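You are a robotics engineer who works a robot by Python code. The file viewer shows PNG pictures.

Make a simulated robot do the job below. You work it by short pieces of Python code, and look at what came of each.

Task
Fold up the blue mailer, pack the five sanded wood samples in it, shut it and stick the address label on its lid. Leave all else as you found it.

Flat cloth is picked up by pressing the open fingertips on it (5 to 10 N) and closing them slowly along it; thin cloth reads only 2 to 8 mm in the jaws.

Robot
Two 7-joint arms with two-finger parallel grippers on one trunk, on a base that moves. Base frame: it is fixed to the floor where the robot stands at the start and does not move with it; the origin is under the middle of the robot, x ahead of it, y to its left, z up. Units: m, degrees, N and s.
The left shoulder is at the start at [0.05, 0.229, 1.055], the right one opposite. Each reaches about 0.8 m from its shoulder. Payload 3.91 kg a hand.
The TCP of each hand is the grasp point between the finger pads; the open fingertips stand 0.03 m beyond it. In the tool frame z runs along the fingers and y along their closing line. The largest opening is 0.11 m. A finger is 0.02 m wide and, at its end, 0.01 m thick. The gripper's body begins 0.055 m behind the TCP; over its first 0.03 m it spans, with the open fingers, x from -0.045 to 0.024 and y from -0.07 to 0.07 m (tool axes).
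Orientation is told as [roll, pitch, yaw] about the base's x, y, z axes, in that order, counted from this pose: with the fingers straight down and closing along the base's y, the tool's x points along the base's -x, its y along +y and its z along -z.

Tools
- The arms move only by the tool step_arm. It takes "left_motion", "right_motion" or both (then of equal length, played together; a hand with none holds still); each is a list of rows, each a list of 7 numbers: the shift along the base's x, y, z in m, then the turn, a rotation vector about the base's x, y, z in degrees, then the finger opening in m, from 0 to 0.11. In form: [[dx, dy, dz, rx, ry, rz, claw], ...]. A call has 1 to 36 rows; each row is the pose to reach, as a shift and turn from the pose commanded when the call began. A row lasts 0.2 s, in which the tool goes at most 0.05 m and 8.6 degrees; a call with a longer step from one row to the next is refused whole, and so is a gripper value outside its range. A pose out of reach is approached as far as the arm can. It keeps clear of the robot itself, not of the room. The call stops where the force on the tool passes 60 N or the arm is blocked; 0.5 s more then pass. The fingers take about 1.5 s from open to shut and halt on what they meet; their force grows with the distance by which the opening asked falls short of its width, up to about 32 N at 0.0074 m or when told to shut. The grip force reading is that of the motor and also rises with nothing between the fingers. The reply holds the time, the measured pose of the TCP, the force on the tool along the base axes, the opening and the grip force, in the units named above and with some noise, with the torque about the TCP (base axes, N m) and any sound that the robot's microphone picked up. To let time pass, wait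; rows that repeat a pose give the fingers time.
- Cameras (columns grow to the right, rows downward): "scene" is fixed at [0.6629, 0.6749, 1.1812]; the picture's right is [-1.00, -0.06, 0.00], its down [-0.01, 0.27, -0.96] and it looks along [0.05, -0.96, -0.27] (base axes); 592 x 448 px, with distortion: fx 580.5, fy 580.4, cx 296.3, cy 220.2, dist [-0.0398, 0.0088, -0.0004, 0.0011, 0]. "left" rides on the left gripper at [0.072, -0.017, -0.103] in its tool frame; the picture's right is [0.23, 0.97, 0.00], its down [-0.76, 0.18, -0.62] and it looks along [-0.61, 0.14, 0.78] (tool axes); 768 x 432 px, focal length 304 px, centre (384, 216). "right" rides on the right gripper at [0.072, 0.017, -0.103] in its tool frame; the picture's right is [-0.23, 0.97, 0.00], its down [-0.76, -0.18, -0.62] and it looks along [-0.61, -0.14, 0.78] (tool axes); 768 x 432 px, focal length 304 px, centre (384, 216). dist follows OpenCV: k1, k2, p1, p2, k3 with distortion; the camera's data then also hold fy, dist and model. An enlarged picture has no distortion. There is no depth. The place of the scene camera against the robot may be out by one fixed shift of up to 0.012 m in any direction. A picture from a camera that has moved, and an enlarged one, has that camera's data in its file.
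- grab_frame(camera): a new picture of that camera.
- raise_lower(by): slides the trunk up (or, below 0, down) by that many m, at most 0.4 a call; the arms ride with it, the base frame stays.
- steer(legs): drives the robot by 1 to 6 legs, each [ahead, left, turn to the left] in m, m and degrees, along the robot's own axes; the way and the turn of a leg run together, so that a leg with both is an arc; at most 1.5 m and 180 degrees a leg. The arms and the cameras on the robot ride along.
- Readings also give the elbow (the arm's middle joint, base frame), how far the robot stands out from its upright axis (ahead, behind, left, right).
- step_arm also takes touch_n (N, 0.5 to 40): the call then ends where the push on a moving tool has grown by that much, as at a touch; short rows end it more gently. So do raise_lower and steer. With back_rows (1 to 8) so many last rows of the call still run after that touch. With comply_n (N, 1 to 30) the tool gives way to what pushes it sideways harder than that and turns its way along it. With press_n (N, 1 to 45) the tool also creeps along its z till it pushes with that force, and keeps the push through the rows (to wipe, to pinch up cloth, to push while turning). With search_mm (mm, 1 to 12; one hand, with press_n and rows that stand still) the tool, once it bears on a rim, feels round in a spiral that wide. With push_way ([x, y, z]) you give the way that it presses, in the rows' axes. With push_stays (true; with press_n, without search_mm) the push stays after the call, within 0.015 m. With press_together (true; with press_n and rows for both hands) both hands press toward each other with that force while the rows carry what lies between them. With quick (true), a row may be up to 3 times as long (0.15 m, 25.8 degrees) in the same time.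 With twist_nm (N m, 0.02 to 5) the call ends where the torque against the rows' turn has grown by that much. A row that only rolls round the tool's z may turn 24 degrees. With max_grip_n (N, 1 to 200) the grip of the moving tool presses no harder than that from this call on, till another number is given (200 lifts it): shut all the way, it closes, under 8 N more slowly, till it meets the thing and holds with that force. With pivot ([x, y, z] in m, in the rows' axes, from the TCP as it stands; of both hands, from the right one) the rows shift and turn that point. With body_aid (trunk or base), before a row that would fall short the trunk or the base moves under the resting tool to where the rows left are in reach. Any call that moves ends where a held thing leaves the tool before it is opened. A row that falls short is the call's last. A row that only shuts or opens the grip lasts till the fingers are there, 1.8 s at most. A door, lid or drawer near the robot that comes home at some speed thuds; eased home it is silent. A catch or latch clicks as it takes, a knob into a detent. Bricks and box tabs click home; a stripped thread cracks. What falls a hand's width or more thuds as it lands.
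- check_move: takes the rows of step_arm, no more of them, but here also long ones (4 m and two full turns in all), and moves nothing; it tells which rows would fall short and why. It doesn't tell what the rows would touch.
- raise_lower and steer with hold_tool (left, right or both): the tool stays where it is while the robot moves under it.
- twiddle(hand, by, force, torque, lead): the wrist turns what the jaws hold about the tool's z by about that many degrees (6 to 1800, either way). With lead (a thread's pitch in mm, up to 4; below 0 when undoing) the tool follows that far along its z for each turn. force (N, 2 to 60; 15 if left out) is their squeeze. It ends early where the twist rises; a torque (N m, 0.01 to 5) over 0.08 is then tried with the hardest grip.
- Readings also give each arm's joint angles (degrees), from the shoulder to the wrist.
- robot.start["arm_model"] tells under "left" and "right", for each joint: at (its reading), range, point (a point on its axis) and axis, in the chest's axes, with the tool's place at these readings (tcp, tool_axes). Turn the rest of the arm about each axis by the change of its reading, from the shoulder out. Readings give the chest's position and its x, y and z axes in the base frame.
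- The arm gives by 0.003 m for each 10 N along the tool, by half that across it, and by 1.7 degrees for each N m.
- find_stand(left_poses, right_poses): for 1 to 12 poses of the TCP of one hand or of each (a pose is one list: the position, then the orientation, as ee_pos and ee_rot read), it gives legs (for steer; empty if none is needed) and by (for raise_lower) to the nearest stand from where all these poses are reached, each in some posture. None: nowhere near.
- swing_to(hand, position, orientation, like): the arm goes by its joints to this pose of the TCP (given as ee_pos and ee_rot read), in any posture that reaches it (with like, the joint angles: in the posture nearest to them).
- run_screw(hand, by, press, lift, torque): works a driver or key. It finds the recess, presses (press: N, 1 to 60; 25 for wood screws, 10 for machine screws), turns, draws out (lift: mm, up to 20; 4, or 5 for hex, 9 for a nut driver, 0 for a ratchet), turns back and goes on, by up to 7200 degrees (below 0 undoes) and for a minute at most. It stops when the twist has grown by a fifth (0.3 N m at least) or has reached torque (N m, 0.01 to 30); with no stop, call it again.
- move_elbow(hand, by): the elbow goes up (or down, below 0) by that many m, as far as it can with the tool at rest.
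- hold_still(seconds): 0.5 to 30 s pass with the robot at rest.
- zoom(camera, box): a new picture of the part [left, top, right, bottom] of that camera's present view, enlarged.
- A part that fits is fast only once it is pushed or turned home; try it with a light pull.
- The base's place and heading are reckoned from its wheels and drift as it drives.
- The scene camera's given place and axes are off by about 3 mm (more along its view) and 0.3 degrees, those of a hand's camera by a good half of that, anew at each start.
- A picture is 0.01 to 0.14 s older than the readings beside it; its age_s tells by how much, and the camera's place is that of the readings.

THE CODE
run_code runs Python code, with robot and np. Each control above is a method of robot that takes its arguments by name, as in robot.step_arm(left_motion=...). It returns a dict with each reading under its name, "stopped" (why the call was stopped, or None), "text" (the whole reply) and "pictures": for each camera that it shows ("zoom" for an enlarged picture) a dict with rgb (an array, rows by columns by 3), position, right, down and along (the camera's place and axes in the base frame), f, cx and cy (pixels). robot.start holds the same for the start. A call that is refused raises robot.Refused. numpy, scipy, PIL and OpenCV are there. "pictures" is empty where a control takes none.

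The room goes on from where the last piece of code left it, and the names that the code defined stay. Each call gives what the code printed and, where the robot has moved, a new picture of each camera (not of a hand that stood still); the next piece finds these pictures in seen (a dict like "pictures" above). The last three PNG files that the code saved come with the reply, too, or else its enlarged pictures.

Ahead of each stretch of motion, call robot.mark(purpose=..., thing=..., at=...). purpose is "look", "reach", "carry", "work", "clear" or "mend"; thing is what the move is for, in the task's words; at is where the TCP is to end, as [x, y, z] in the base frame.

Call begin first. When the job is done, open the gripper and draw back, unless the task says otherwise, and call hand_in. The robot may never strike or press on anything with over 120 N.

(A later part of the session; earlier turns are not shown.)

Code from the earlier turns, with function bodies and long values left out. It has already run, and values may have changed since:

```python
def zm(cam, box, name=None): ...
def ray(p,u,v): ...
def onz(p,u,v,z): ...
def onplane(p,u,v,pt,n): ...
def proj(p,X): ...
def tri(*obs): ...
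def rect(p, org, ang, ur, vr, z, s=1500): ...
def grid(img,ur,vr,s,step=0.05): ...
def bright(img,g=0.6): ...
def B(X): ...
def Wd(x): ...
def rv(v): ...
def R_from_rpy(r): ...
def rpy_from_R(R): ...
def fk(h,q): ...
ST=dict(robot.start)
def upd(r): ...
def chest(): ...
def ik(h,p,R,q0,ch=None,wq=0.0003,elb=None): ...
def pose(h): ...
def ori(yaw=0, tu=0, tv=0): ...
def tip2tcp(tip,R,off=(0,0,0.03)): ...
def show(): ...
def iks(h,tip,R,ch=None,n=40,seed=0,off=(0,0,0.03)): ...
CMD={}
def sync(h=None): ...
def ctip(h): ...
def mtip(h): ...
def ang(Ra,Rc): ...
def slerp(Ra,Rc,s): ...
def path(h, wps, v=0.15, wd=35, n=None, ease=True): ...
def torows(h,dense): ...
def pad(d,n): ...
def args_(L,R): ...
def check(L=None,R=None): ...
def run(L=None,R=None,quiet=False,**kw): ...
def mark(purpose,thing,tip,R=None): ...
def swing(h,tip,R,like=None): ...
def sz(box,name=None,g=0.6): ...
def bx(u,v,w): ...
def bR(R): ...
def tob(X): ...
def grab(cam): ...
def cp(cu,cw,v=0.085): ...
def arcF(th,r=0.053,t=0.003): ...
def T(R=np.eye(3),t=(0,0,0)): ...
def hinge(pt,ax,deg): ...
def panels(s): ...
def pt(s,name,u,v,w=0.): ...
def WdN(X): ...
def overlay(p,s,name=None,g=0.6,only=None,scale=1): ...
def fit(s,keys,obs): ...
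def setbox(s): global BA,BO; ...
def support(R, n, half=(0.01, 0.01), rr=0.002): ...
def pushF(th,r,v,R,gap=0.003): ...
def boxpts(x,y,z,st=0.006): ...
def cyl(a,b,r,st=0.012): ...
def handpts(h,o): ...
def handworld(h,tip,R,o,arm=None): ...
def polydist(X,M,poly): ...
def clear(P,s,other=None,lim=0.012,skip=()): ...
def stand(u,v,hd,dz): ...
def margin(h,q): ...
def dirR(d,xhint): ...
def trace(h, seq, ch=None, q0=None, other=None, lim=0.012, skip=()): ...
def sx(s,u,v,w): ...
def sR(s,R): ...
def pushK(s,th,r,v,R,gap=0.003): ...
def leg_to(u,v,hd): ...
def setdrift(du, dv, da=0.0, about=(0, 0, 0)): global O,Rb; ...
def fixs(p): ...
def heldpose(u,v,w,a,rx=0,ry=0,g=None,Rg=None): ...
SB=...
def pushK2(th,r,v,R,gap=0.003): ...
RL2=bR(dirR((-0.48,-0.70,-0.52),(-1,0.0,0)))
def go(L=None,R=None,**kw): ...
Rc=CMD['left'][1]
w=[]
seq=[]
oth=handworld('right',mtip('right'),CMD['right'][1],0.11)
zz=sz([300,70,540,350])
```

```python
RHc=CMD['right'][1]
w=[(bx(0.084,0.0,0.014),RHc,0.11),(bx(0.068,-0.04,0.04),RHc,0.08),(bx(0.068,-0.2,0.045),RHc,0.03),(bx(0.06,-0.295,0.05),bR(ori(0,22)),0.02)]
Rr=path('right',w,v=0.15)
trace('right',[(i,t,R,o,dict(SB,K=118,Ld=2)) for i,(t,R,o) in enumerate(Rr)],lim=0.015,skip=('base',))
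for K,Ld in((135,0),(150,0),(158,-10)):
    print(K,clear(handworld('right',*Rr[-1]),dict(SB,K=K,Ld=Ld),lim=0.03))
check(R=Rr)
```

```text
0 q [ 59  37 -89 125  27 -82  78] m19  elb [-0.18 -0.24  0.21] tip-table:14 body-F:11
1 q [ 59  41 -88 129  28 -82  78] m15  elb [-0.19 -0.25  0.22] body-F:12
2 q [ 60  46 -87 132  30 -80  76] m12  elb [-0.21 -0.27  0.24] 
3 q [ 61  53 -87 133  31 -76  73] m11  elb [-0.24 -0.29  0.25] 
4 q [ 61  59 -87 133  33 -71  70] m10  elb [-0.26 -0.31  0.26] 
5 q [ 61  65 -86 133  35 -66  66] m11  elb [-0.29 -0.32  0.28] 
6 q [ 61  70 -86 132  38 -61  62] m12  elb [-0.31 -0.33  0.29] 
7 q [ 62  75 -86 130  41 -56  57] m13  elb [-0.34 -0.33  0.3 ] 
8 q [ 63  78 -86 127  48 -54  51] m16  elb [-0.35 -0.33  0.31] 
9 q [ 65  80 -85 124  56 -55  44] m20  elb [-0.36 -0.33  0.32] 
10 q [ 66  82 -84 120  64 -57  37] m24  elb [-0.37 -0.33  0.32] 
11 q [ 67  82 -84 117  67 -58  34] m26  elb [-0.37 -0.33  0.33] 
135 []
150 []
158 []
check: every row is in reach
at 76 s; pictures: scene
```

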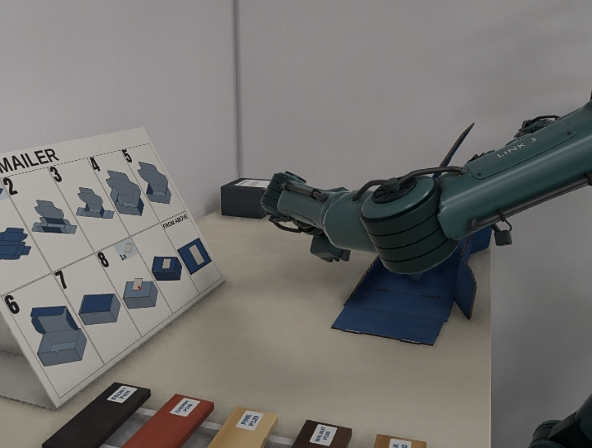

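```python
mark('clear','blue mailer: base',w[-1][0],w[-1][1])
run(R=Rr,quiet=True);show()
RL3=bR(dirR((-0.35,-0.35,-0.87),(-1,0,0)))
w=[(pushK2(th,0.065,0.086,slerp(RL2,RL3,k)),slerp(RL2,RL3,k)) for th,k in((126,.3),(134,.6),(142,.85))]
mark('work','blue mailer: back wall',*w[-1])
go(path('left',w,v=0.04,wd=20));show()
zz=sz([310,150,550,360]);overlay(zz,dict(SB,K=142,Ld=2),'z3.png')
```

```text
left tip [0.0926 0.136  0.0614] z [-0.536 -0.663 -0.523] x [-0.843  0.452  0.291] open 0.0003 gf 22.2 F [0.2 0.7 0. ] elbow [0.    0.495 0.21 ] q [59.1, 27.2, -68.5, 67.9, 121.4, -79.3, 21.0]
right tip [-0.0152 -0.2401  0.0395] z [ 0.36  -0.032 -0.932] x [-0.93   0.068 -0.362] open 0.0198 gf 0.1 F [-0.2 -0.3  0.3] elbow [-0.367 -0.336  0.322] q [63.9, 81.4, -82.0, 116.7, 66.3, -57.8, 33.4]
stopped None chest [-0.363  0.209  0.349] clock 79.6
left joints allow a turn about the tool's z of: [220.0, -150.0]
left tip [0.073  0.1375 0.0408] z [-0.4   -0.386 -0.831] x [-0.914  0.236  0.331] open 0.0003 gf 22.4 F [-0.2  0.   0.4] elbow [0.018 0.488 0.253] q [69.0, 26.8, -81.3, 81.3, 104.4, -76.0, 50.8]
right tip [-0.0151 -0.24    0.0396] z [ 0.36  -0.03  -0.932] x [-0.93   0.068 -0.362] open 0.0198 gf 0.1 F [0.1 0.3 0.2] elbow [-0.365 -0.333  0.323] q [63.8, 81.4, -82.1, 116.6, 66.2, -57.7, 33.5]
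stopped None chest [-0.364  0.209  0.35 ] clock 81.7
at 82 s; pictures: scene, right, left, z3.png
```

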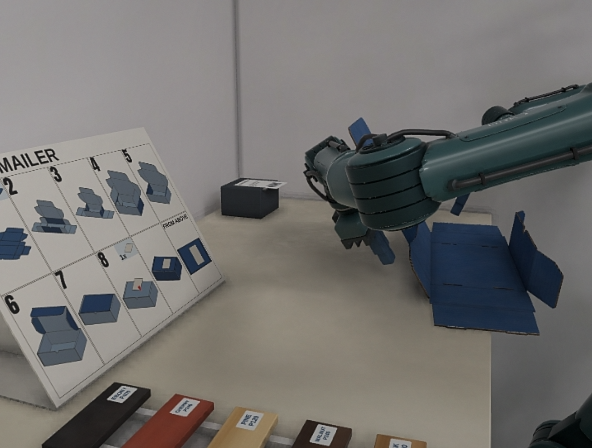

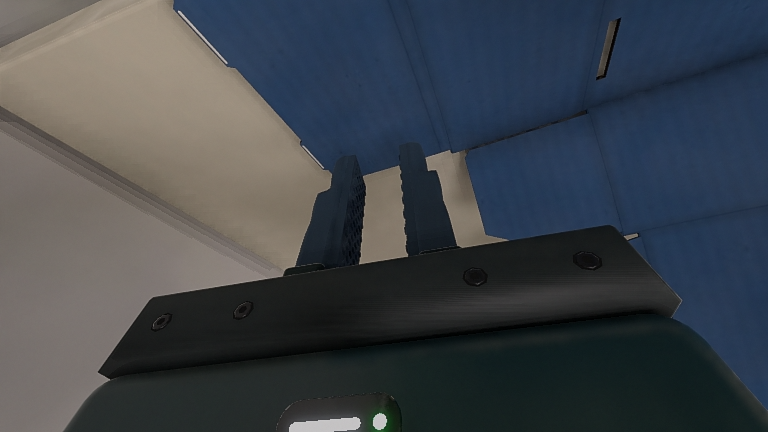

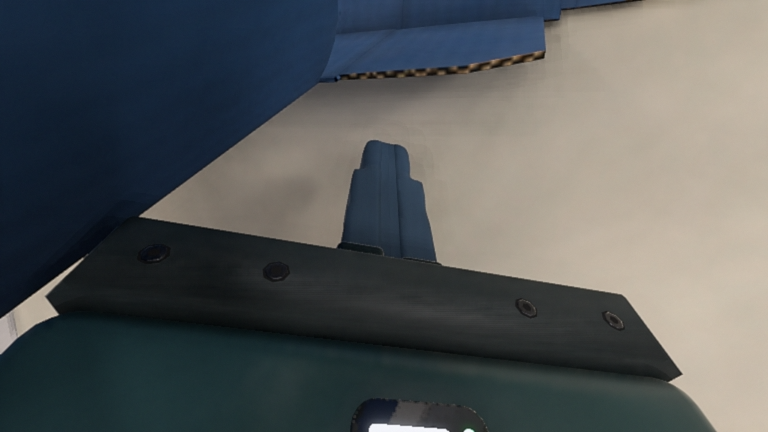

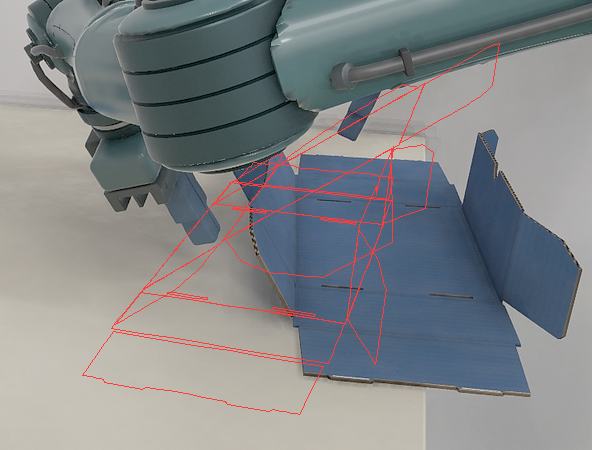

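```python
pr=grab('right');pl=grab('left')
SB=fit(dict(SB,u=-0.15,v=0.05,a=12,K=65,Ld=2,wl=45),['u','v','a','K','F','eFl'],[(zz,('base',0.024,0.1165),(473,297)),(zz,('base',0.056,0.1165),(430,294)),(zz,('base',0.108,0.1165),(364,289)),(zz,('base',0.140,0.1165),(321,285)),(zz,('Il',0.007,0.283),(530,394)),(zz,('Il',0.154,0.283),(302,375)),(zz,('base',0.140,-0.1165),(317,199)),(zz,('base',0.108,-0.1165),(351,202)),
 (pr,('base',0.108,-0.1165),(617,19)),(pr,('base',0.140,-0.1165),(601,79)),(pr,('K',0.239,-0.119),(623,235)),(pl,('eKl',0.220,0.195),(546,52)),(zz,('eFl',-0.058,0.195),(577,266)),(zz,('eFl',-0.002,0.195),(558,336)),(zz,('F',-0.0765,-0.119),(479,133))])
setbox(SB)
zy=sz([300,90,580,350]);overlay(zy,SB,'z3.png');overlay(pl,SB,'z1.png');overlay(pr,SB,'z2.png')
print(tob(mtip('left')),tob(mtip('right')))
print(clear(handworld('left',mtip('left'),CMD['left'][1],0),SB,lim=0.02))
```

```text
{'u': -0.1462, 'v': -0.0183, 'a': 5.8612, 'K': 61.3615, 'F': 86.1787, 'eFl': -21.243} res mm [-1.2  0.3 -0.6 -0.  -1.8 -0.2  0.   0.4  2.1 -0.5  2.5 -2.  -1.2  0.6
 -1.8 -0.3 -1.5 -1.3 -0.3 -2.5  3.9 -0.6 -4.9  1.4 -1.6  2.5  1.6  3.7
 -1.  -0.6]
[0.234  0.1326 0.0408] [ 0.1078 -0.2339  0.0396]
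['body-Ld:0', 'body-wl:0', 'cam-wl:9']
at 82 s; pictures: z3.png, z1.png, z2.png
```

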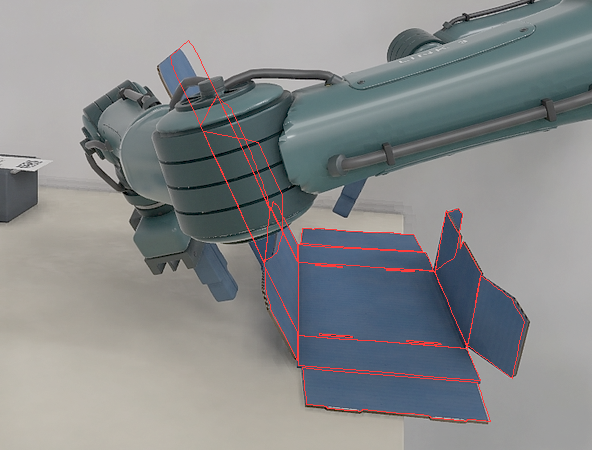

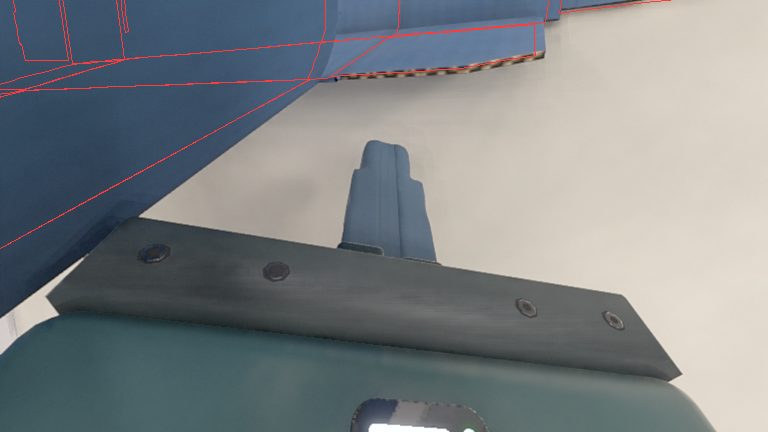

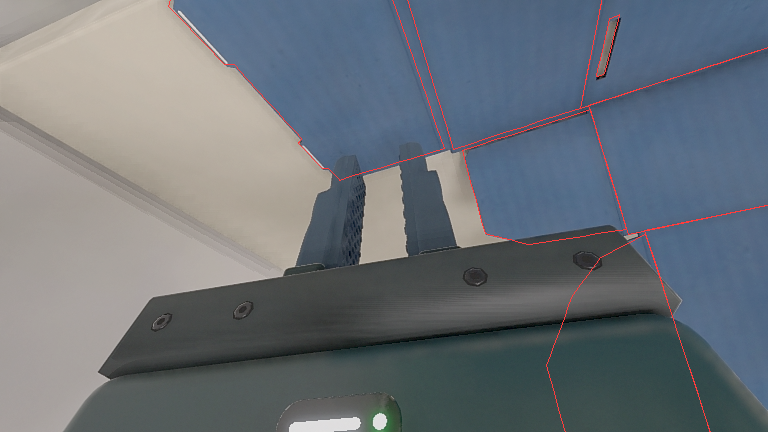

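```python
RL4=dirR((-0.5,-0.75,-0.42),(-1,0,0))
tR=bx(-0.005,-0.06,0.10);RR=bR(ori(90))
Ll=path('left',[((0.105,0.20,0.04),slerp(CMD['left'][1],RL4,0.35)),((0.16,0.31,0.04),RL4)],v=0.1)
Rr=path('right',[((-0.06,-0.22,0.11),bR(ori(35,10)),0.04),(tR,RR,0.04)],v=0.14,wd=38)
trace('left',[(i,t,R,o,dict(SB,K=55,Ld=-4)) for i,(t,R,o) in enumerate(Ll)][::2],lim=0.015)
trace('right',[(i,t,R,o,SB) for i,(t,R,o) in enumerate(Rr)][::2]+[('pinch',bx(-0.004,-0.06,0.035),RR,0.03,SB)],lim=0.015)
check(Ll,Rr)
```

```text
0 q [ 68  28 -80  81 105 -76  48] m38  elb [0.02 0.49 0.25] body-Ld:0 body-wl:0 cam-wl:14
2 q [ 65  33 -77  79 110 -77  38] m38  elb [0.01 0.52 0.24] 
4 q [ 62  37 -74  75 115 -79  28] m36  elb [-0.01  0.54  0.23] 
6 q [ 60  38 -70  69 120 -82  18] m32  elb [-0.01  0.55  0.23] 
8 q [ 58  39 -67  60 125 -88   7] m26  elb [-0.02  0.55  0.22] 
10 q [ 58  36 -65  47 129 -97  -3] m18  elb [-0.01  0.54  0.22] body-table:15
0 q [ 64  82 -82 117  68 -59  29] m27  elb [-0.37 -0.33  0.33] 
2 q [ 67  83 -80 119  74 -65  12] m25  elb [-0.37 -0.34  0.33] 
4 q [ 70  84 -78 120  80 -72  -2] m23  elb [-0.38 -0.34  0.34] 
6 q [ 73  84 -76 122  83 -79 -15] m21  elb [-0.38 -0.34  0.34] 
8 q [ 73  83 -77 129  83 -81 -23] m15  elb [-0.37 -0.34  0.34] 
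10 q [ 73  81 -78 135  83 -84 -29] m9  elb [-0.36 -0.34  0.33] 
12 q [ 73  76 -79 140  82 -88 -33] m3  elb [-0.34 -0.33  0.33] 
14 q [ 73  71 -80 143  83 -91 -36] m1 ERR 0.003 1 elb [-0.31 -0.33  0.32] 
pinch q [ 65  70 -87 140  68 -84 -36] m3  elb [-0.31 -0.33  0.3 ] tip-F:12 fing-F:11
check: every row is in reach
at 82 s; pictures: scene
```

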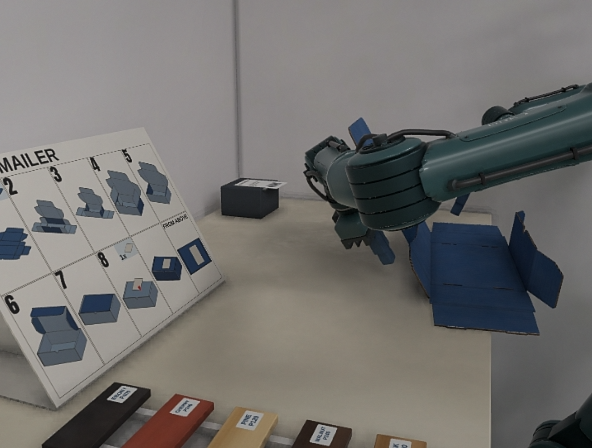

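```python
Rg=ori(90,0,20);RR=bR(Rg);tR=bx(-0.005,-0.075,0.10)
Rr=path('right',[((-0.06,-0.22,0.11),bR(ori(35,10,8)),0.04),(tR,RR,0.04)],v=0.14,wd=38)
trace('right',[(i,t,R,o,SB) for i,(t,R,o) in enumerate(Rr)][-3:]+[('pinch',bx(-0.004,-0.055,0.038),RR,0.03,SB)],lim=0.015)
mark('mend','blue mailer: front wall',tR,RR)
go(Ll,Rr);show()
pr=grab('right');pl=grab('left');zy=sz([280,90,580,350]);overlay(zy,dict(SB,K=55),'z3.png');overlay(pl,dict(SB,K=55),'z1.png');overlay(pr,SB,'z2.png')
```

```text
12 q [ 68  87 -77 132  99 -74 -55] m12  elb [-0.39 -0.33  0.34] 
13 q [ 68  86 -77 134 100 -74 -59] m10  elb [-0.39 -0.33  0.34] 
14 q [ 68  85 -77 135 100 -75 -61] m9  elb [-0.38 -0.33  0.34] 
pinch q [ 61  80 -83 133  88 -66 -58] m10  elb [-0.36 -0.33  0.32] tip-F:12 fing-F:11
left joints allow a turn about the tool's z of: [170.0, -190.0] | right joints allow a turn about the tool's z of: [230.0, -110.0]
left tip [0.1586 0.3104 0.0378] z [-0.503 -0.755 -0.42 ] x [-0.864  0.437  0.25 ] open 0.0003 gf 22.3 F [-0.3  0.  -1. ] elbow [-0.013  0.535  0.215] q [57.7, 35.6, -64.2, 42.8, 129.2, -98.9, -5.3]
right tip [-0.1427 -0.0915  0.0993] z [-0.035  0.334 -0.942] x [ 0.098 -0.937 -0.335] open 0.0399 gf 0.1 F [ 0.1 -0.5  0.4] elbow [-0.381 -0.334  0.332] q [65.5, 84.7, -74.4, 134.9, 99.3, -75.1, -60.6]
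stopped None chest [-0.364  0.209  0.349] clock 85.0
at 85 s; pictures: scene, right, left, z3.png, z1.png, z2.png
```

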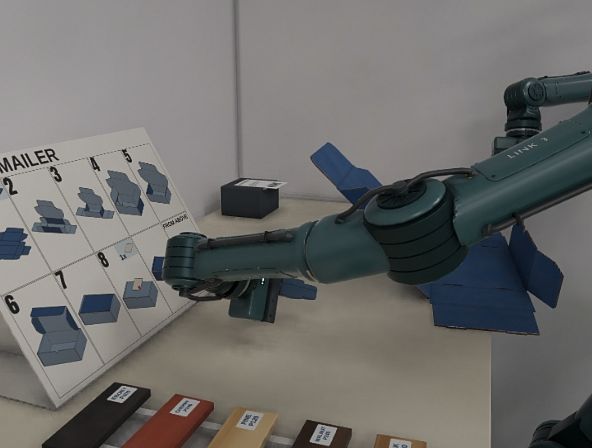

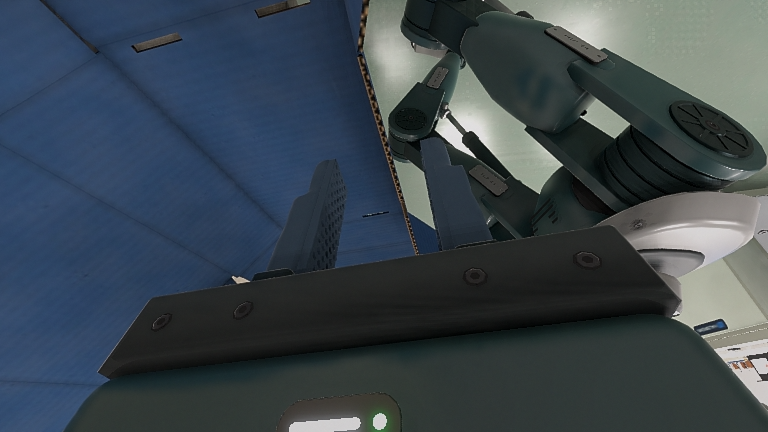

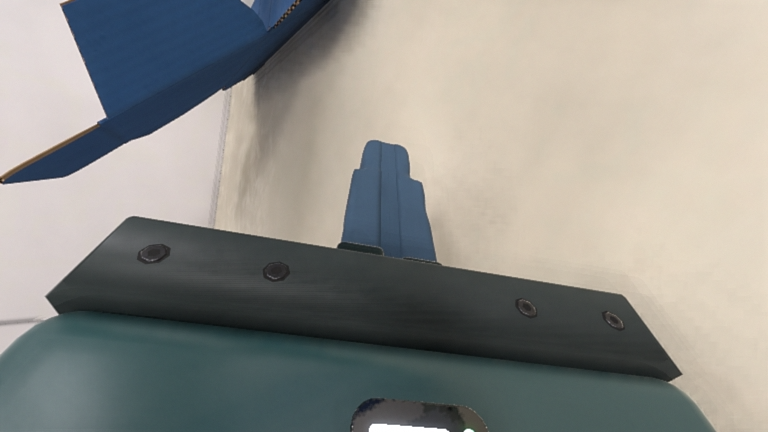

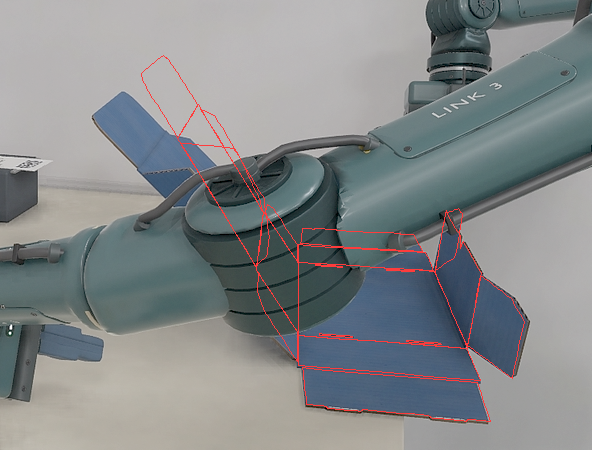

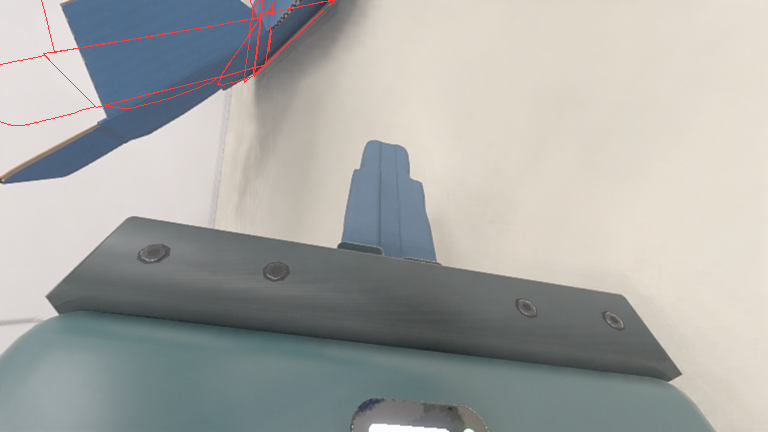

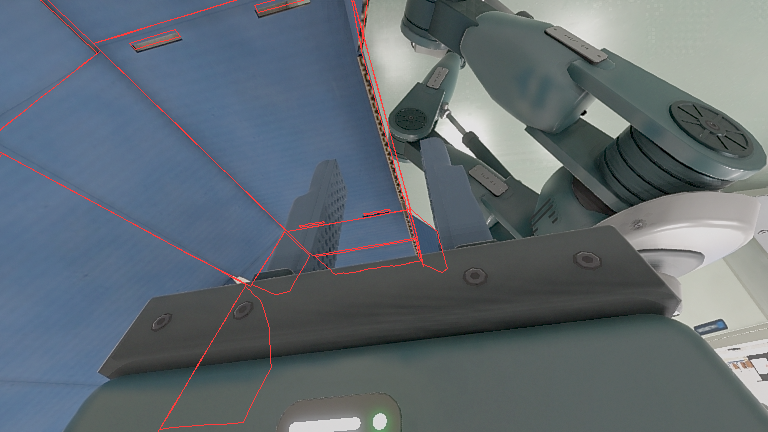

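```python
tR=bx(-0.0035,-0.055,0.038)
Rr=path('right',[(tR,RR,0.028)],v=0.07)+[(tR,RR,o) for o in (0.016,0.006,0.0,0.0,0.0)]
go(R=Rr,quiet=True);print(ST['right_opening'],ST['right_grasp_force'])
gp=np.array([-0.0015,-0.055,0.038])
t2,R2=heldpose(-0.06,0.075,0.001,0,0,0,Rg=Rg)
mark('mend','blue mailer',t2,R2)
go(R=path('right',[(t2,R2)],v=0.07));show()
S1=dict(SB,u=-0.06,v=0.075,a=0,K=50,Ld=-8,F=90)
pr=grab('right');pl=grab('left');zy=sz([260,90,560,350]);overlay(zy,S1,'z3.png');overlay(pl,S1,'z1.png');overlay(pr,S1,'z2.png')
```

```text
0.0025 31.7
right joints allow a turn about the tool's z of: [210.0, -130.0]
left tip [0.1588 0.3106 0.0378] z [-0.503 -0.755 -0.42 ] x [-0.864  0.437  0.25 ] open 0.0003 gf 22.3 F [-0.4  0.6 -0.2] elbow [-0.012  0.538  0.216] q [57.7, 35.7, -64.2, 42.9, 129.2, -98.9, -5.2]
right tip [-0.0603  0.0205  0.039 ] z [-0.004  0.339 -0.941] x [ 0.002 -0.941 -0.339] open 0.0024 gf 32.0 F [ 0.6 -0.   0.5] elbow [-0.237 -0.295  0.26 ] q [62.8, 53.8, -80.2, 124.1, 81.2, -72.2, -34.8]
stopped None chest [-0.363  0.209  0.349] clock 90.8
at 91 s; pictures: scene, right, z3.png, z1.png, z2.png
```

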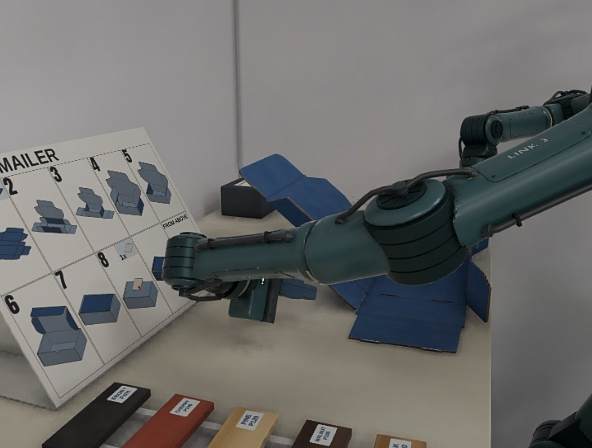

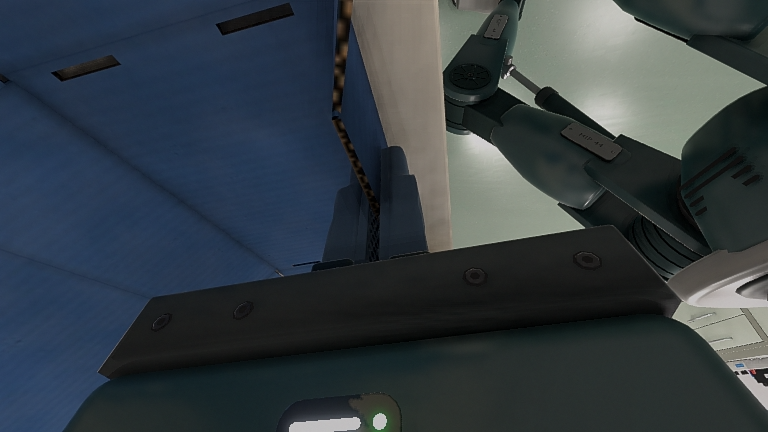

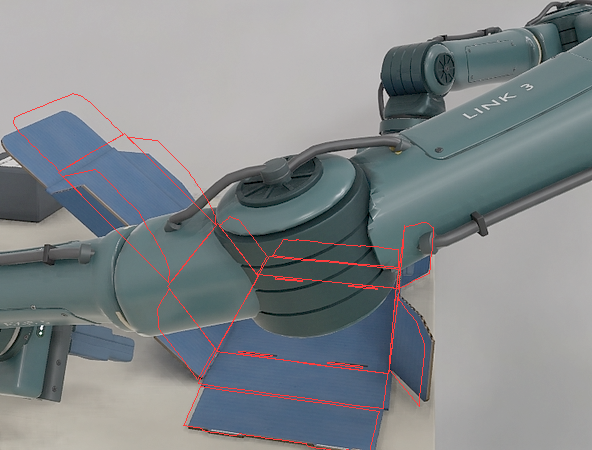

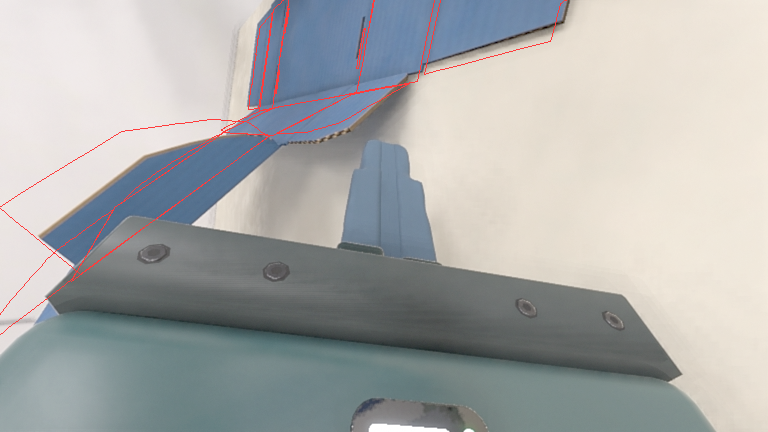

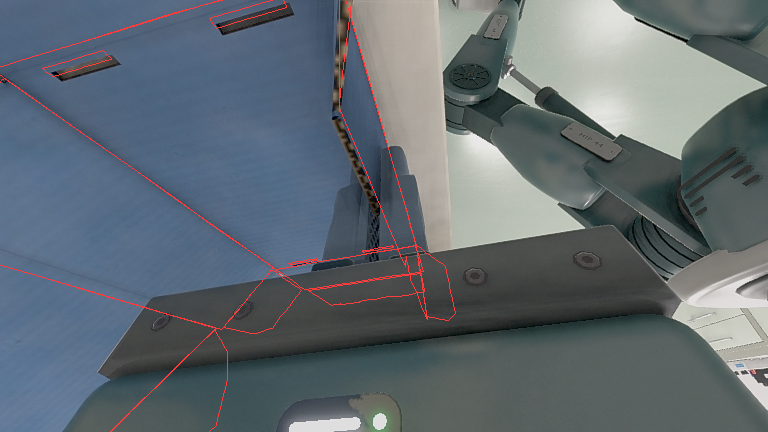

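```python
setbox(S1)
t0=ctip('right');RF=ori(90)
Rr=path('right',[(t0+[0,-0.001,0.003],None,0.02),(t0+[0.002,-0.025,0.062],None,0.04),(bx(0.06,-0.2,0.10),ori(90,0,8),0.09),(bx(0.08,-0.25,0.06),RF,0.1),(bx(0.08,-0.25,0.012),RF,0.1)],v=0.14)
trace('right',[(i,t,R,o,S1) for i,(t,R,o) in enumerate(Rr)][2::2],lim=0.012)
mark('reach','blue mailer: right flap',bx(0.08,-0.25,0),RF)
go(R=Rr,quiet=True)
go(R=path('right',[(bx(0.08,-0.25,-0.010),RF)],v=0.025));show()
pr=grab('right');pl=grab('left');zy=sz([230,120,510,370]);overlay(zy,dict(S1,K=47),'z3.png');overlay(pl,dict(S1,K=47),'z1.png');overlay(pr,dict(S1,K=47),'z2.png')
```

```text
2 q [ 66  57 -78 126  86 -75 -36] m17  elb [-0.25 -0.3   0.28] 
4 q [ 70  60 -75 124  92 -80 -40] m19  elb [-0.25 -0.31  0.29] 
6 q [ 72  61 -75 118  91 -84 -47] m26  elb [-0.26 -0.31  0.3 ] 
8 q [ 73  61 -76 110  89 -88 -54] m27  elb [-0.26 -0.31  0.31] 
10 q [ 73  60 -78 104  83 -87 -58] m27  elb [-0.25 -0.31  0.3 ] 
12 q [ 69  58 -81 100  77 -83 -60] m32  elb [-0.25 -0.31  0.29] 
right joints allow a turn about the tool's z of: [230.0, -110.0]
left tip [0.1576 0.3115 0.0388] z [-0.503 -0.755 -0.422] x [-0.865  0.437  0.249] open 0.0003 gf 22.6 F [ 0.5 -1.  -0.1] elbow [-0.013  0.539  0.217] q [57.7, 35.8, -64.2, 43.1, 129.2, -98.9, -5.1]
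right tip [ 0.0229 -0.175  -0.0002] z [-0.    -0.003 -1.   ] x [-0.003 -1.     0.003] open 0.0998 gf 0.0 F [-3.7  0.3 20.2] elbow [-0.244 -0.302  0.274] q [66.6, 56.2, -82.0, 97.3, 75.6, -80.4, -60.2]
stopped None chest [-0.365  0.21   0.348] clock 95.5
at 96 s; pictures: scene, right, z3.png, z1.png, z2.png
```

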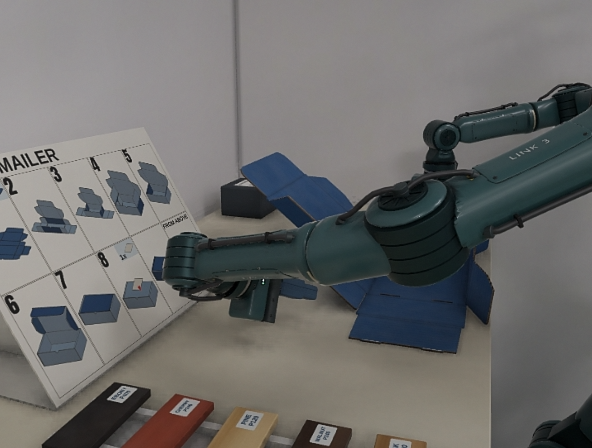

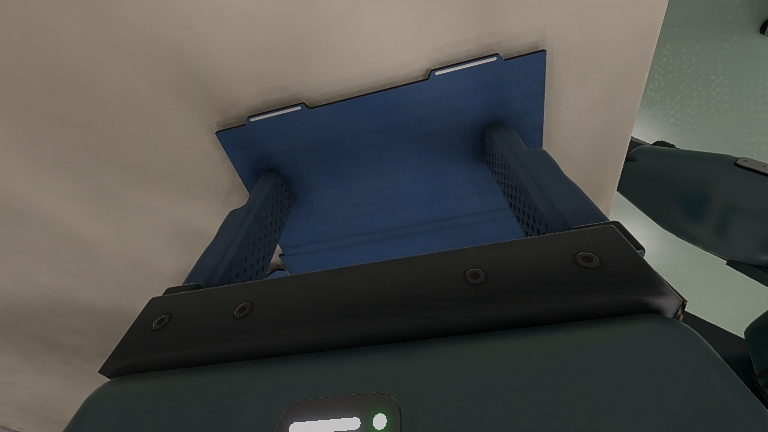

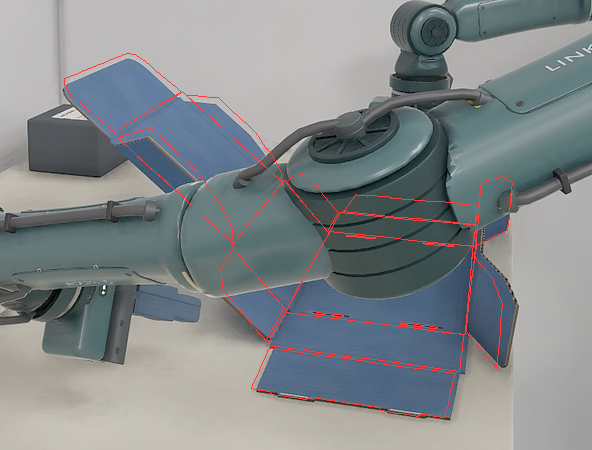

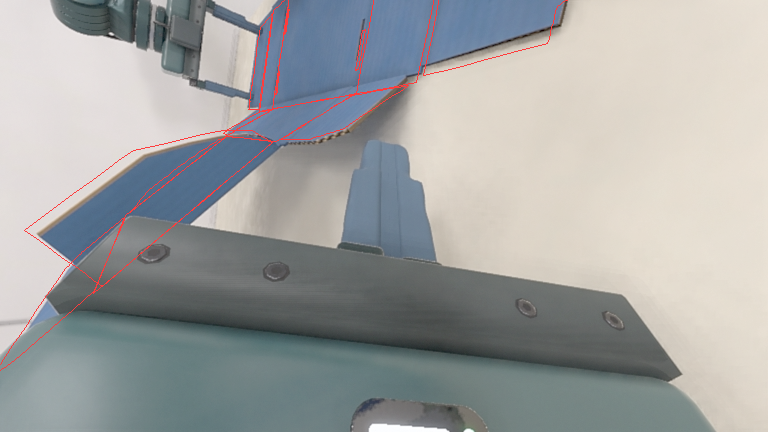

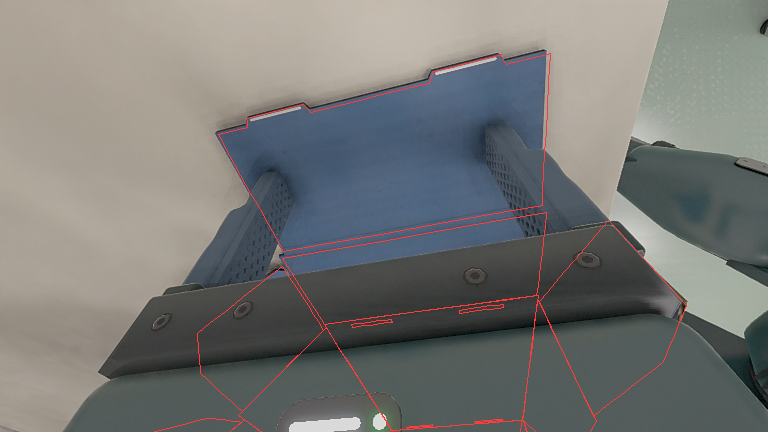

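```python
SB=fit(dict(S1,K=46,F=86),['u','v','a','K','Ld','wl'],[(pr,('Ir',0.007,-0.283),(546,50)),(pr,('Ir',0.154,-0.283),(216,132)),(zy,('Il',0.007,0.283),(450,418)),(zy,('Il',0.154,0.283),(256,390)),(zy,('base',0.024,0.1165),(443,327)),(zy,('base',0.108,0.1165),(350,317)),(pl,('Il',0.154,0.283),(565,22)),(pl,('K',0.239,0.119),(279,145)),(pl,('wl',0.307,0.181),(143,155)),(pl,('wl',0.363,0.181),(37,235)),(zy,('Ld',0.393,0.111),(113,143)),(zy,('Ld',0.393,-0.111),(186,97))])
setbox(SB)
RL4=bR(dirR((-0.5,-0.75,-0.42),(-1,0,0)));RL2=bR(dirR((-0.48,-0.70,-0.52),(-1,0.0,0)))
for RLa in (RL4,bR(dirR((-0.6,-0.72,-0.35),(-1,0,0.5)))):
  seq=[]
  for th,r,v,K in [(40,.075,.2,46),(42,.07,.15,46),(45,.068,.1,46),(50,.066,.085,50),(60,.065,.085,60),(75,.065,.085,75)]:
    seq.append((th,pushK2(th,r,v,RLa),RLa,0,dict(SB,K=K)))
  trace('left',seq,lim=0.010)
```

```text
{'u': -0.0632, 'v': 0.0746, 'a': 0.6373, 'K': 43.9648, 'Ld': -5.5642, 'wl': 42.6751} res mm [ 2.2  1.4  2.   3.   3.   0.6  2.1  0.6 -0.2  1.5 -2.   0.3 -5.5  2.9
  2.4 -3.7  1.1 -1.2  0.5 -0.4 -1.1 -4.5 -7.2 -1.5]
40 q [ 58  32 -64  42 129 -96  -4] m19  elb [-0.01  0.52  0.21] body-table:7
42 q [ 58  28 -65  45 128 -91   0] m23  elb [-0.    0.5   0.21] tip-eKl:4 body-table:5
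45 q [ 59  23 -66  44 127 -87   3] m27  elb [0.   0.47 0.2 ] tip-K:1 tip-Ld:2 tip-eKl:5 tip-wl:3 fing-K:5 fing-Ld:4 fing-eKl:7 fing-wl:1 body-wl:0 body-table:7
50 q [ 59  22 -66  46 127 -86   4] m29  elb [0.   0.47 0.2 ] tip-K:0 tip-Ld:2 tip-wl:9 fing-K:3 fing-Ld:0 fing-wl:1 brk-wl:9 body-Ld:0 body-wl:0 body-table:9
60 q [ 58  25 -66  52 127 -84   7] m31  elb [-0.    0.48  0.2 ] tip-K:0 tip-Ld:4 fing-K:5 fing-Ld:2 fing-wl:5 body-Ld:1 body-wl:0
75 q [ 57  28 -66  60 127 -81  10] m34  elb [-0.01  0.5   0.2 ] tip-K:0 tip-Ld:7 fing-K:9 fing-Ld:7 body-wl:7
40 q [  62   23  -68   23  130 -108   13] m7  elb [0.01 0.47 0.22] body-table:2
42 q [  61   20  -67   27  130 -103   17] m12  elb [0.01 0.45 0.21] tip-eKl:4 body-table:1
45 q [ 62  14 -68  25 130 -99  19] m15  elb [0.01 0.42 0.21] tip-K:1 tip-Ld:4 tip-eKl:7 tip-wl:5 fing-K:7 fing-Ld:3 fing-eKl:8 fing-wl:4 body-Ld:7 body-wl:0 body-table:2
50 q [ 62  14 -67  29 130 -97  21] m18  elb [0.01 0.42 0.21] tip-K:0 tip-Ld:4 fing-K:6 fing-Ld:4 fing-wl:8 body-Ld:0 body-wl:0 body-table:5
60 q [ 60  18 -67  38 130 -94  25] m21  elb [0.01 0.45 0.21] tip-K:0 tip-Ld:4 fing-K:8 fing-Ld:7 fing-eKl:10 body-Ld:4 body-wl:5
75 q [ 59  23 -67  48 131 -91  30] m24  elb [0.   0.47 0.21] tip-K:0 tip-Ld:2
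at 96 s; pictures: none, as the robot has not moved
```

```python
RL3=bR(dirR((-0.35,-0.35,-0.87),(-1,0,0)))
RLa=bR(dirR((-0.52,-0.75,-0.40),(-1,0,0.35)))
spec=[(41,.068,.17,44,RLa),(43,.064,.124,44,RLa),(55,.064,.122,55,RLa),(68,.064,.115,68,slerp(RLa,RL2,.3)),(82,.064,.10,82,slerp(RLa,RL2,.6)),(96,.065,.088,96,RL2),(110,.065,.085,110,RL2),(122,.065,.085,122,slerp(RL2,RL3,.3)),(134,.065,.085,134,slerp(RL2,RL3,.6)),(142,.065,.085,142,slerp(RL2,RL3,.85))]
oth=handworld('right',mtip('right'),CMD['right'][1],0.1)
trace('left',[(th,pushK2(th,r,v,R),R,0,dict(SB,K=K,Ld=-5 if K<70 else 0)) for th,r,v,K,R in spec],lim=0.008,other=oth)
for K,Ld in((100,0),(120,0),(135,0),(150,0),(158,-10)): print(K,clear(oth,dict(SB,K=K,Ld=Ld),lim=0.025,skip=('Ir',)))
w=[(pushK2(th,r,v,R),R) for th,r,v,K,R in spec]
Ll=path('left',w,v=0.06,wd=25);print(len(Ll));check(Ll)
```

```text
41 q [ 58  30 -67  43 131 -94  15] m21  elb [-0.01  0.51  0.21] tip-eKl:3 body-table:1
43 q [ 58  25 -67  43 130 -90  17] m25  elb [-0.    0.48  0.2 ] tip-K:2 tip-eKl:1 fing-eKl:5 body-wl:3 body-table:1
55 q [ 58  28 -67  50 130 -87  21] m27  elb [-0.   0.5  0.2] tip-K:0 tip-eKl:0 fing-eKl:6
68 q [ 57  31 -67  58 128 -84  21] m31  elb [-0.01  0.51  0.21] tip-K:0 tip-eKl:1 fing-eKl:8
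82 q [ 58  32 -67  66 126 -80  23] m35  elb [-0.01  0.52  0.21] tip-K:0 tip-Ld:4 tip-eKl:5
96 q [ 58  34 -68  74 123 -76  23] m38  elb [-0.01  0.53  0.21] tip-K:0 tip-Ld:1
110 q [ 57  35 -68  78 122 -74  25] m41  elb [-0.01  0.54  0.21] tip-K:0 tip-Ld:4
122 q [ 60  36 -72  85 115 -71  37] m43  elb [-0.01  0.54  0.22] tip-K:0 tip-Ld:6
134 q [ 64  36 -77  89 108 -71  49] m43  elb [-0.    0.54  0.24] tip-K:0
142 q [ 67  34 -80  91 102 -73  58] m42  elb [0.01 0.52 0.25] tip-K:0
100 ['tip-table:3']
120 ['tip-table:3', 'body-wr:24']
135 ['tip-table:3', 'body-wr:24']
150 ['tip-table:3']
158 ['tip-table:3']
24
check: every row is in reach
at 96 s; pictures: scene
```

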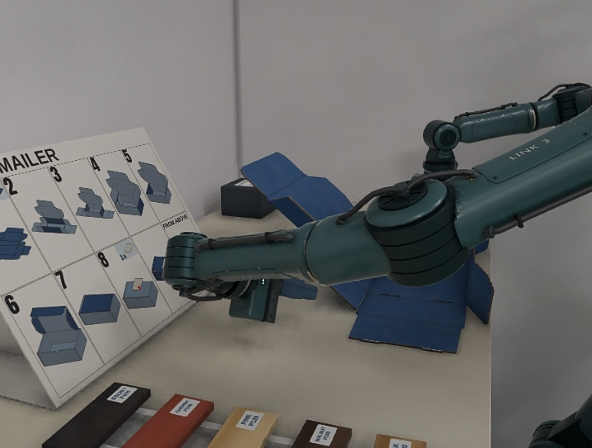

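```python
RLa=bR(dirR((-0.50,-0.73,-0.47),(-1,0,0.3)))
spec=[(41,.070,.175,44,RLa),(43,.066,.126,44,RLa),(55,.064,.123,55,RLa),(68,.064,.115,68,slerp(RLa,RL2,.3)),(82,.064,.10,82,slerp(RLa,RL2,.6)),(96,.065,.088,96,RL2),(105,.065,.085,105,RL2)]
trace('left',[(th,pushK2(th,r,v,R),R,0,dict(SB,K=K,Ld=-5 if K<70 else 0)) for th,r,v,K,R in spec[:3]],lim=0.008)
w=[(pushK2(th,r,v,R),R) for th,r,v,K,R in spec]
mark('work','blue mailer: back wall',*w[-1])
go(path('left',w,v=0.06,wd=25),path('right',[(bx(0.08,-0.25,0)*[0,0,0]+ctip('right')*[1,1,0]+[0,0,-0.004],)],v=0.01));show()
zy=sz([280,90,560,360]);overlay(zy,dict(SB,K=105,Ld=0),'z3.png')
```

```text
41 q [ 59  32 -68  48 128 -91  17] m24  elb [-0.01  0.52  0.21] tip-eKl:3
43 q [ 59  27 -68  48 127 -87  20] m28  elb [-0.    0.5   0.21] tip-K:3 tip-eKl:1 fing-eKl:5 body-wl:0
55 q [ 59  30 -68  55 128 -85  23] m30  elb [-0.    0.51  0.21] tip-K:0 tip-eKl:0 fing-eKl:5 body-wl:6
left joints allow a turn about the tool's z of: [200.0, -170.0] | right joints allow a turn about the tool's z of: [230.0, -110.0]
left tip [0.0904 0.164  0.066 ] z [-0.474 -0.711 -0.52 ] x [-0.881  0.376  0.289] open 0.0003 gf 22.0 F [2.5 2.4 0.1] elbow [-0.011  0.533  0.211] q [56.7, 34.6, -66.9, 76.6, 121.7, -74.8, 24.8]
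right tip [ 0.023  -0.1751 -0.0003] z [-0.    -0.005 -1.   ] x [-0.003 -1.     0.005] open 0.0998 gf 0.0 F [-5.8 -1.2 28.1] elbow [-0.244 -0.302  0.274] q [66.5, 56.1, -82.0, 97.2, 75.5, -80.4, -60.3]
stopped None chest [-0.365  0.211  0.347] clock 99.4
at 99 s; pictures: scene, left, z3.png
```

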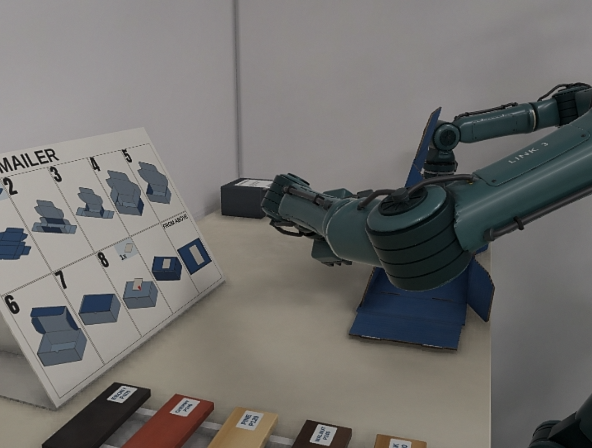

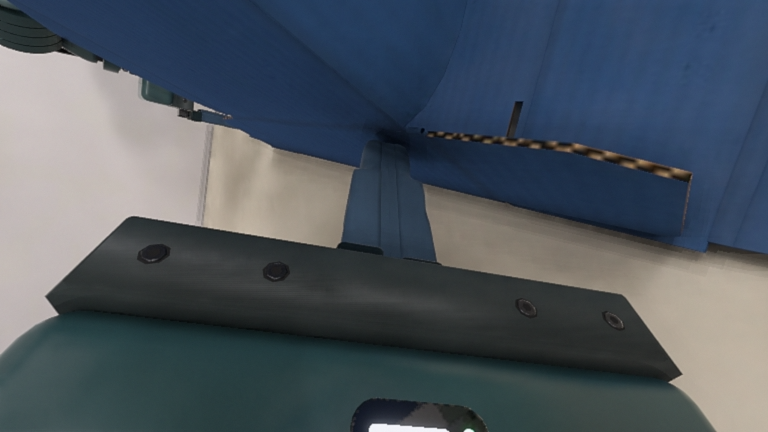

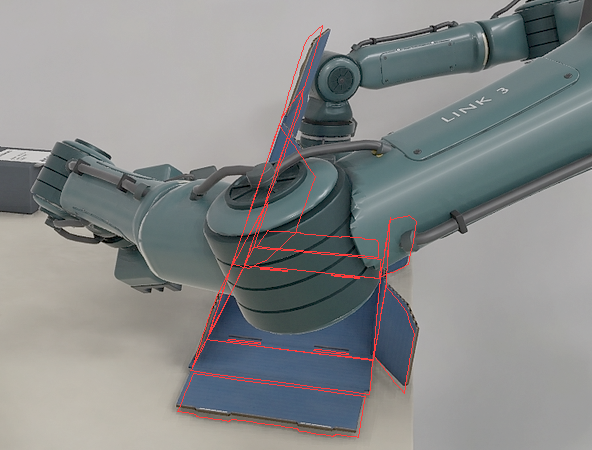

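```python
spec=[(114,.063,.087,RL2),(124,.062,.087,slerp(RL2,RL3,.35)),(135,.062,.087,slerp(RL2,RL3,.7)),(145,.062,.087,RL3)]
w=[(pushK2(th,r,v,R),R) for th,r,v,R in spec]
mark('work','blue mailer: back wall',*w[-1])
go(path('left',w,v=0.04,wd=20));show()
zy=sz([320,140,580,360]);overlay(zy,dict(SB,K=145,Ld=2),'z3.png');pl=grab('left');overlay(pl,dict(SB,K=145,Ld=2),'z1.png')
```

```text
left joints allow a turn about the tool's z of: [230.0, -110.0]
left tip [0.0565 0.1637 0.0417] z [-0.343 -0.36  -0.868] x [-0.939  0.114  0.324] open 0.0003 gf 22.2 F [6.3 0.4 6.9] elbow [0.01  0.518 0.254] q [69.0, 32.6, -82.1, 91.2, 99.9, -74.5, 62.3]
right tip [ 0.0232 -0.1748 -0.0003] z [ 0.    -0.005 -1.   ] x [ 0.009 -1.     0.005] open 0.0998 gf 0.1 F [-5.6 -2.1 28.3] elbow [-0.242 -0.302  0.277] q [66.4, 56.0, -82.1, 97.0, 75.4, -80.2, -61.0]
stopped None chest [-0.365  0.211  0.349] clock 101.9
at 103 s; pictures: scene, left, z3.png, z1.png
```

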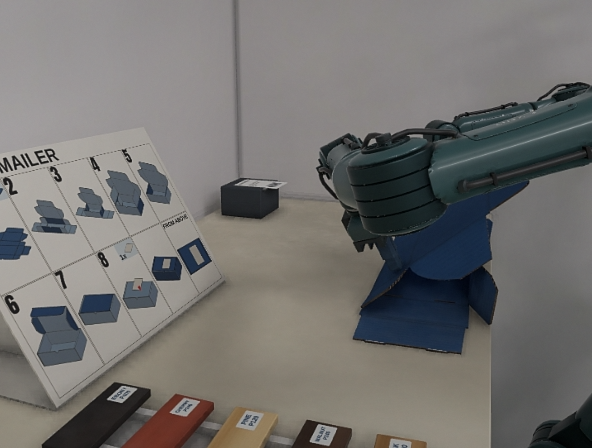

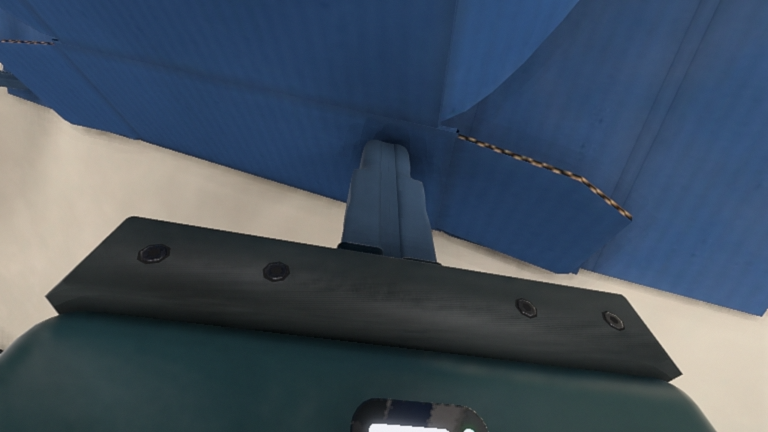

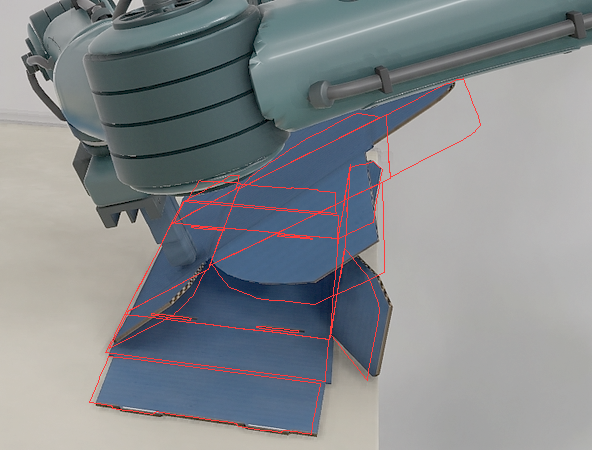

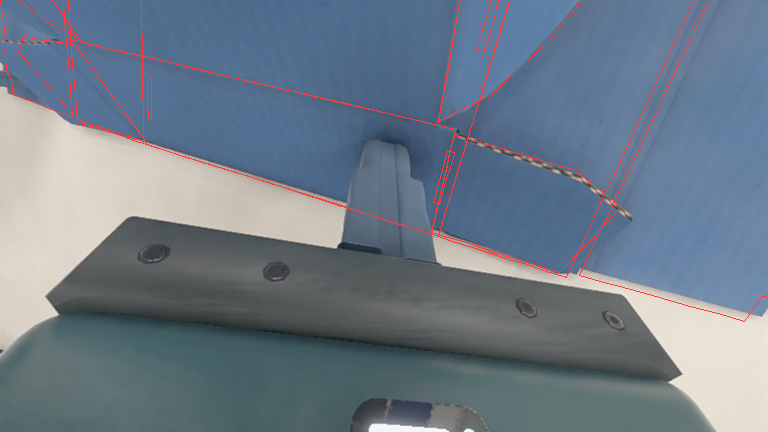

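```python
SB=fit(dict(SB,K=140,Ld=2,eKl=-10),['u','v','a','K','eKl'],[(zy,('Il',0.007,0.283),(316,433)),(zy,('Il',0.154,0.283),(96,403)),(zy,('base',0.024,0.1165),(305,332)),(zy,('base',0.108,0.1165),(197,320)),(pl,('Il',0.154,0.283),(764,315)),(pl,('K',0.239,0.119),(456,129)),(zy,('K',0.239,0.119),(210,257)),(pl,('eKl',0.220,0.195),(631,217)),(pl,('K',0.239,-0.119),(53,42))])
setbox(SB);print(tob(mtip('left')))
RL5=bR(dirR((-0.2,-0.3,-0.93),(-1,0,0)))
w=[(pushK2(152,.06,.087,RL5),RL5),(pushK2(162,.058,.087,RL5),RL5)]
print([tob(x[0]) for x in w])
mark('work','blue mailer: back wall',*w[-1])
go(path('left',w,v=0.02,wd=15));show()
upd(robot.hold_still(seconds=3));show()
zy=sz([320,170,580,370]);overlay(zy,dict(SB,K=156,Ld=-3),'z3.png');pl=grab('left');overlay(pl,dict(SB,K=156,Ld=-3),'z1.png')
```

```text
{'u': -0.0682, 'v': 0.0765, 'a': 0.8818, 'K': 136.1282, 'eKl': -1.5283} res mm [ 3.3  2.7  1.3  1.6  0.5  1.5  0.4  0.9 -4.8 -1.7  0.9  2.8 -3.5  1.5
  2.2  0.   2.  -0.3]
[0.1261 0.0853 0.0417]
[array([0.1173, 0.087 , 0.0316]), array([0.1135, 0.087 , 0.0219])]
left joints allow a turn about the tool's z of: [240.0, -90.0]
left tip [0.0496 0.1655 0.035 ] z [-0.185 -0.323 -0.928] x [-0.983  0.043  0.181] open 0.0003 gf 22.3 F [10.8 -0.1 25.9] elbow [0.013 0.523 0.265] q [71.2, 34.0, -86.4, 100.4, 88.7, -70.0, 74.5]
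right tip [ 0.0232 -0.1748 -0.0003] z [ 0.    -0.005 -1.   ] x [ 0.014 -1.     0.005] open 0.0998 gf 0.0 F [-3.9 -1.7 26.4] elbow [-0.242 -0.302  0.277] q [66.4, 55.9, -82.1, 96.8, 75.3, -80.1, -61.3]
stopped None chest [-0.367  0.211  0.351] clock 104.3
left tip [0.0458 0.1651 0.0311] z [-0.189 -0.317 -0.929] x [-0.982  0.045  0.184] open 0.0003 gf 22.1 F [ 7.1 -1.1 18.4] elbow [0.012 0.522 0.262] q [70.9, 33.8, -86.8, 100.4, 88.5, -69.9, 74.6]
right tip [ 0.0232 -0.1748 -0.0003] z [ 0.    -0.005 -1.   ] x [ 0.014 -1.     0.005] open 0.0998 gf 0.1 F [-3.5 -1.1 25.8] elbow [-0.242 -0.302  0.277] q [66.4, 55.9, -82.1, 96.9, 75.3, -80.1, -61.3]
stopped None chest [-0.367  0.211  0.351] clock 107.5
at 109 s; pictures: scene, left, z3.png, z1.png
```

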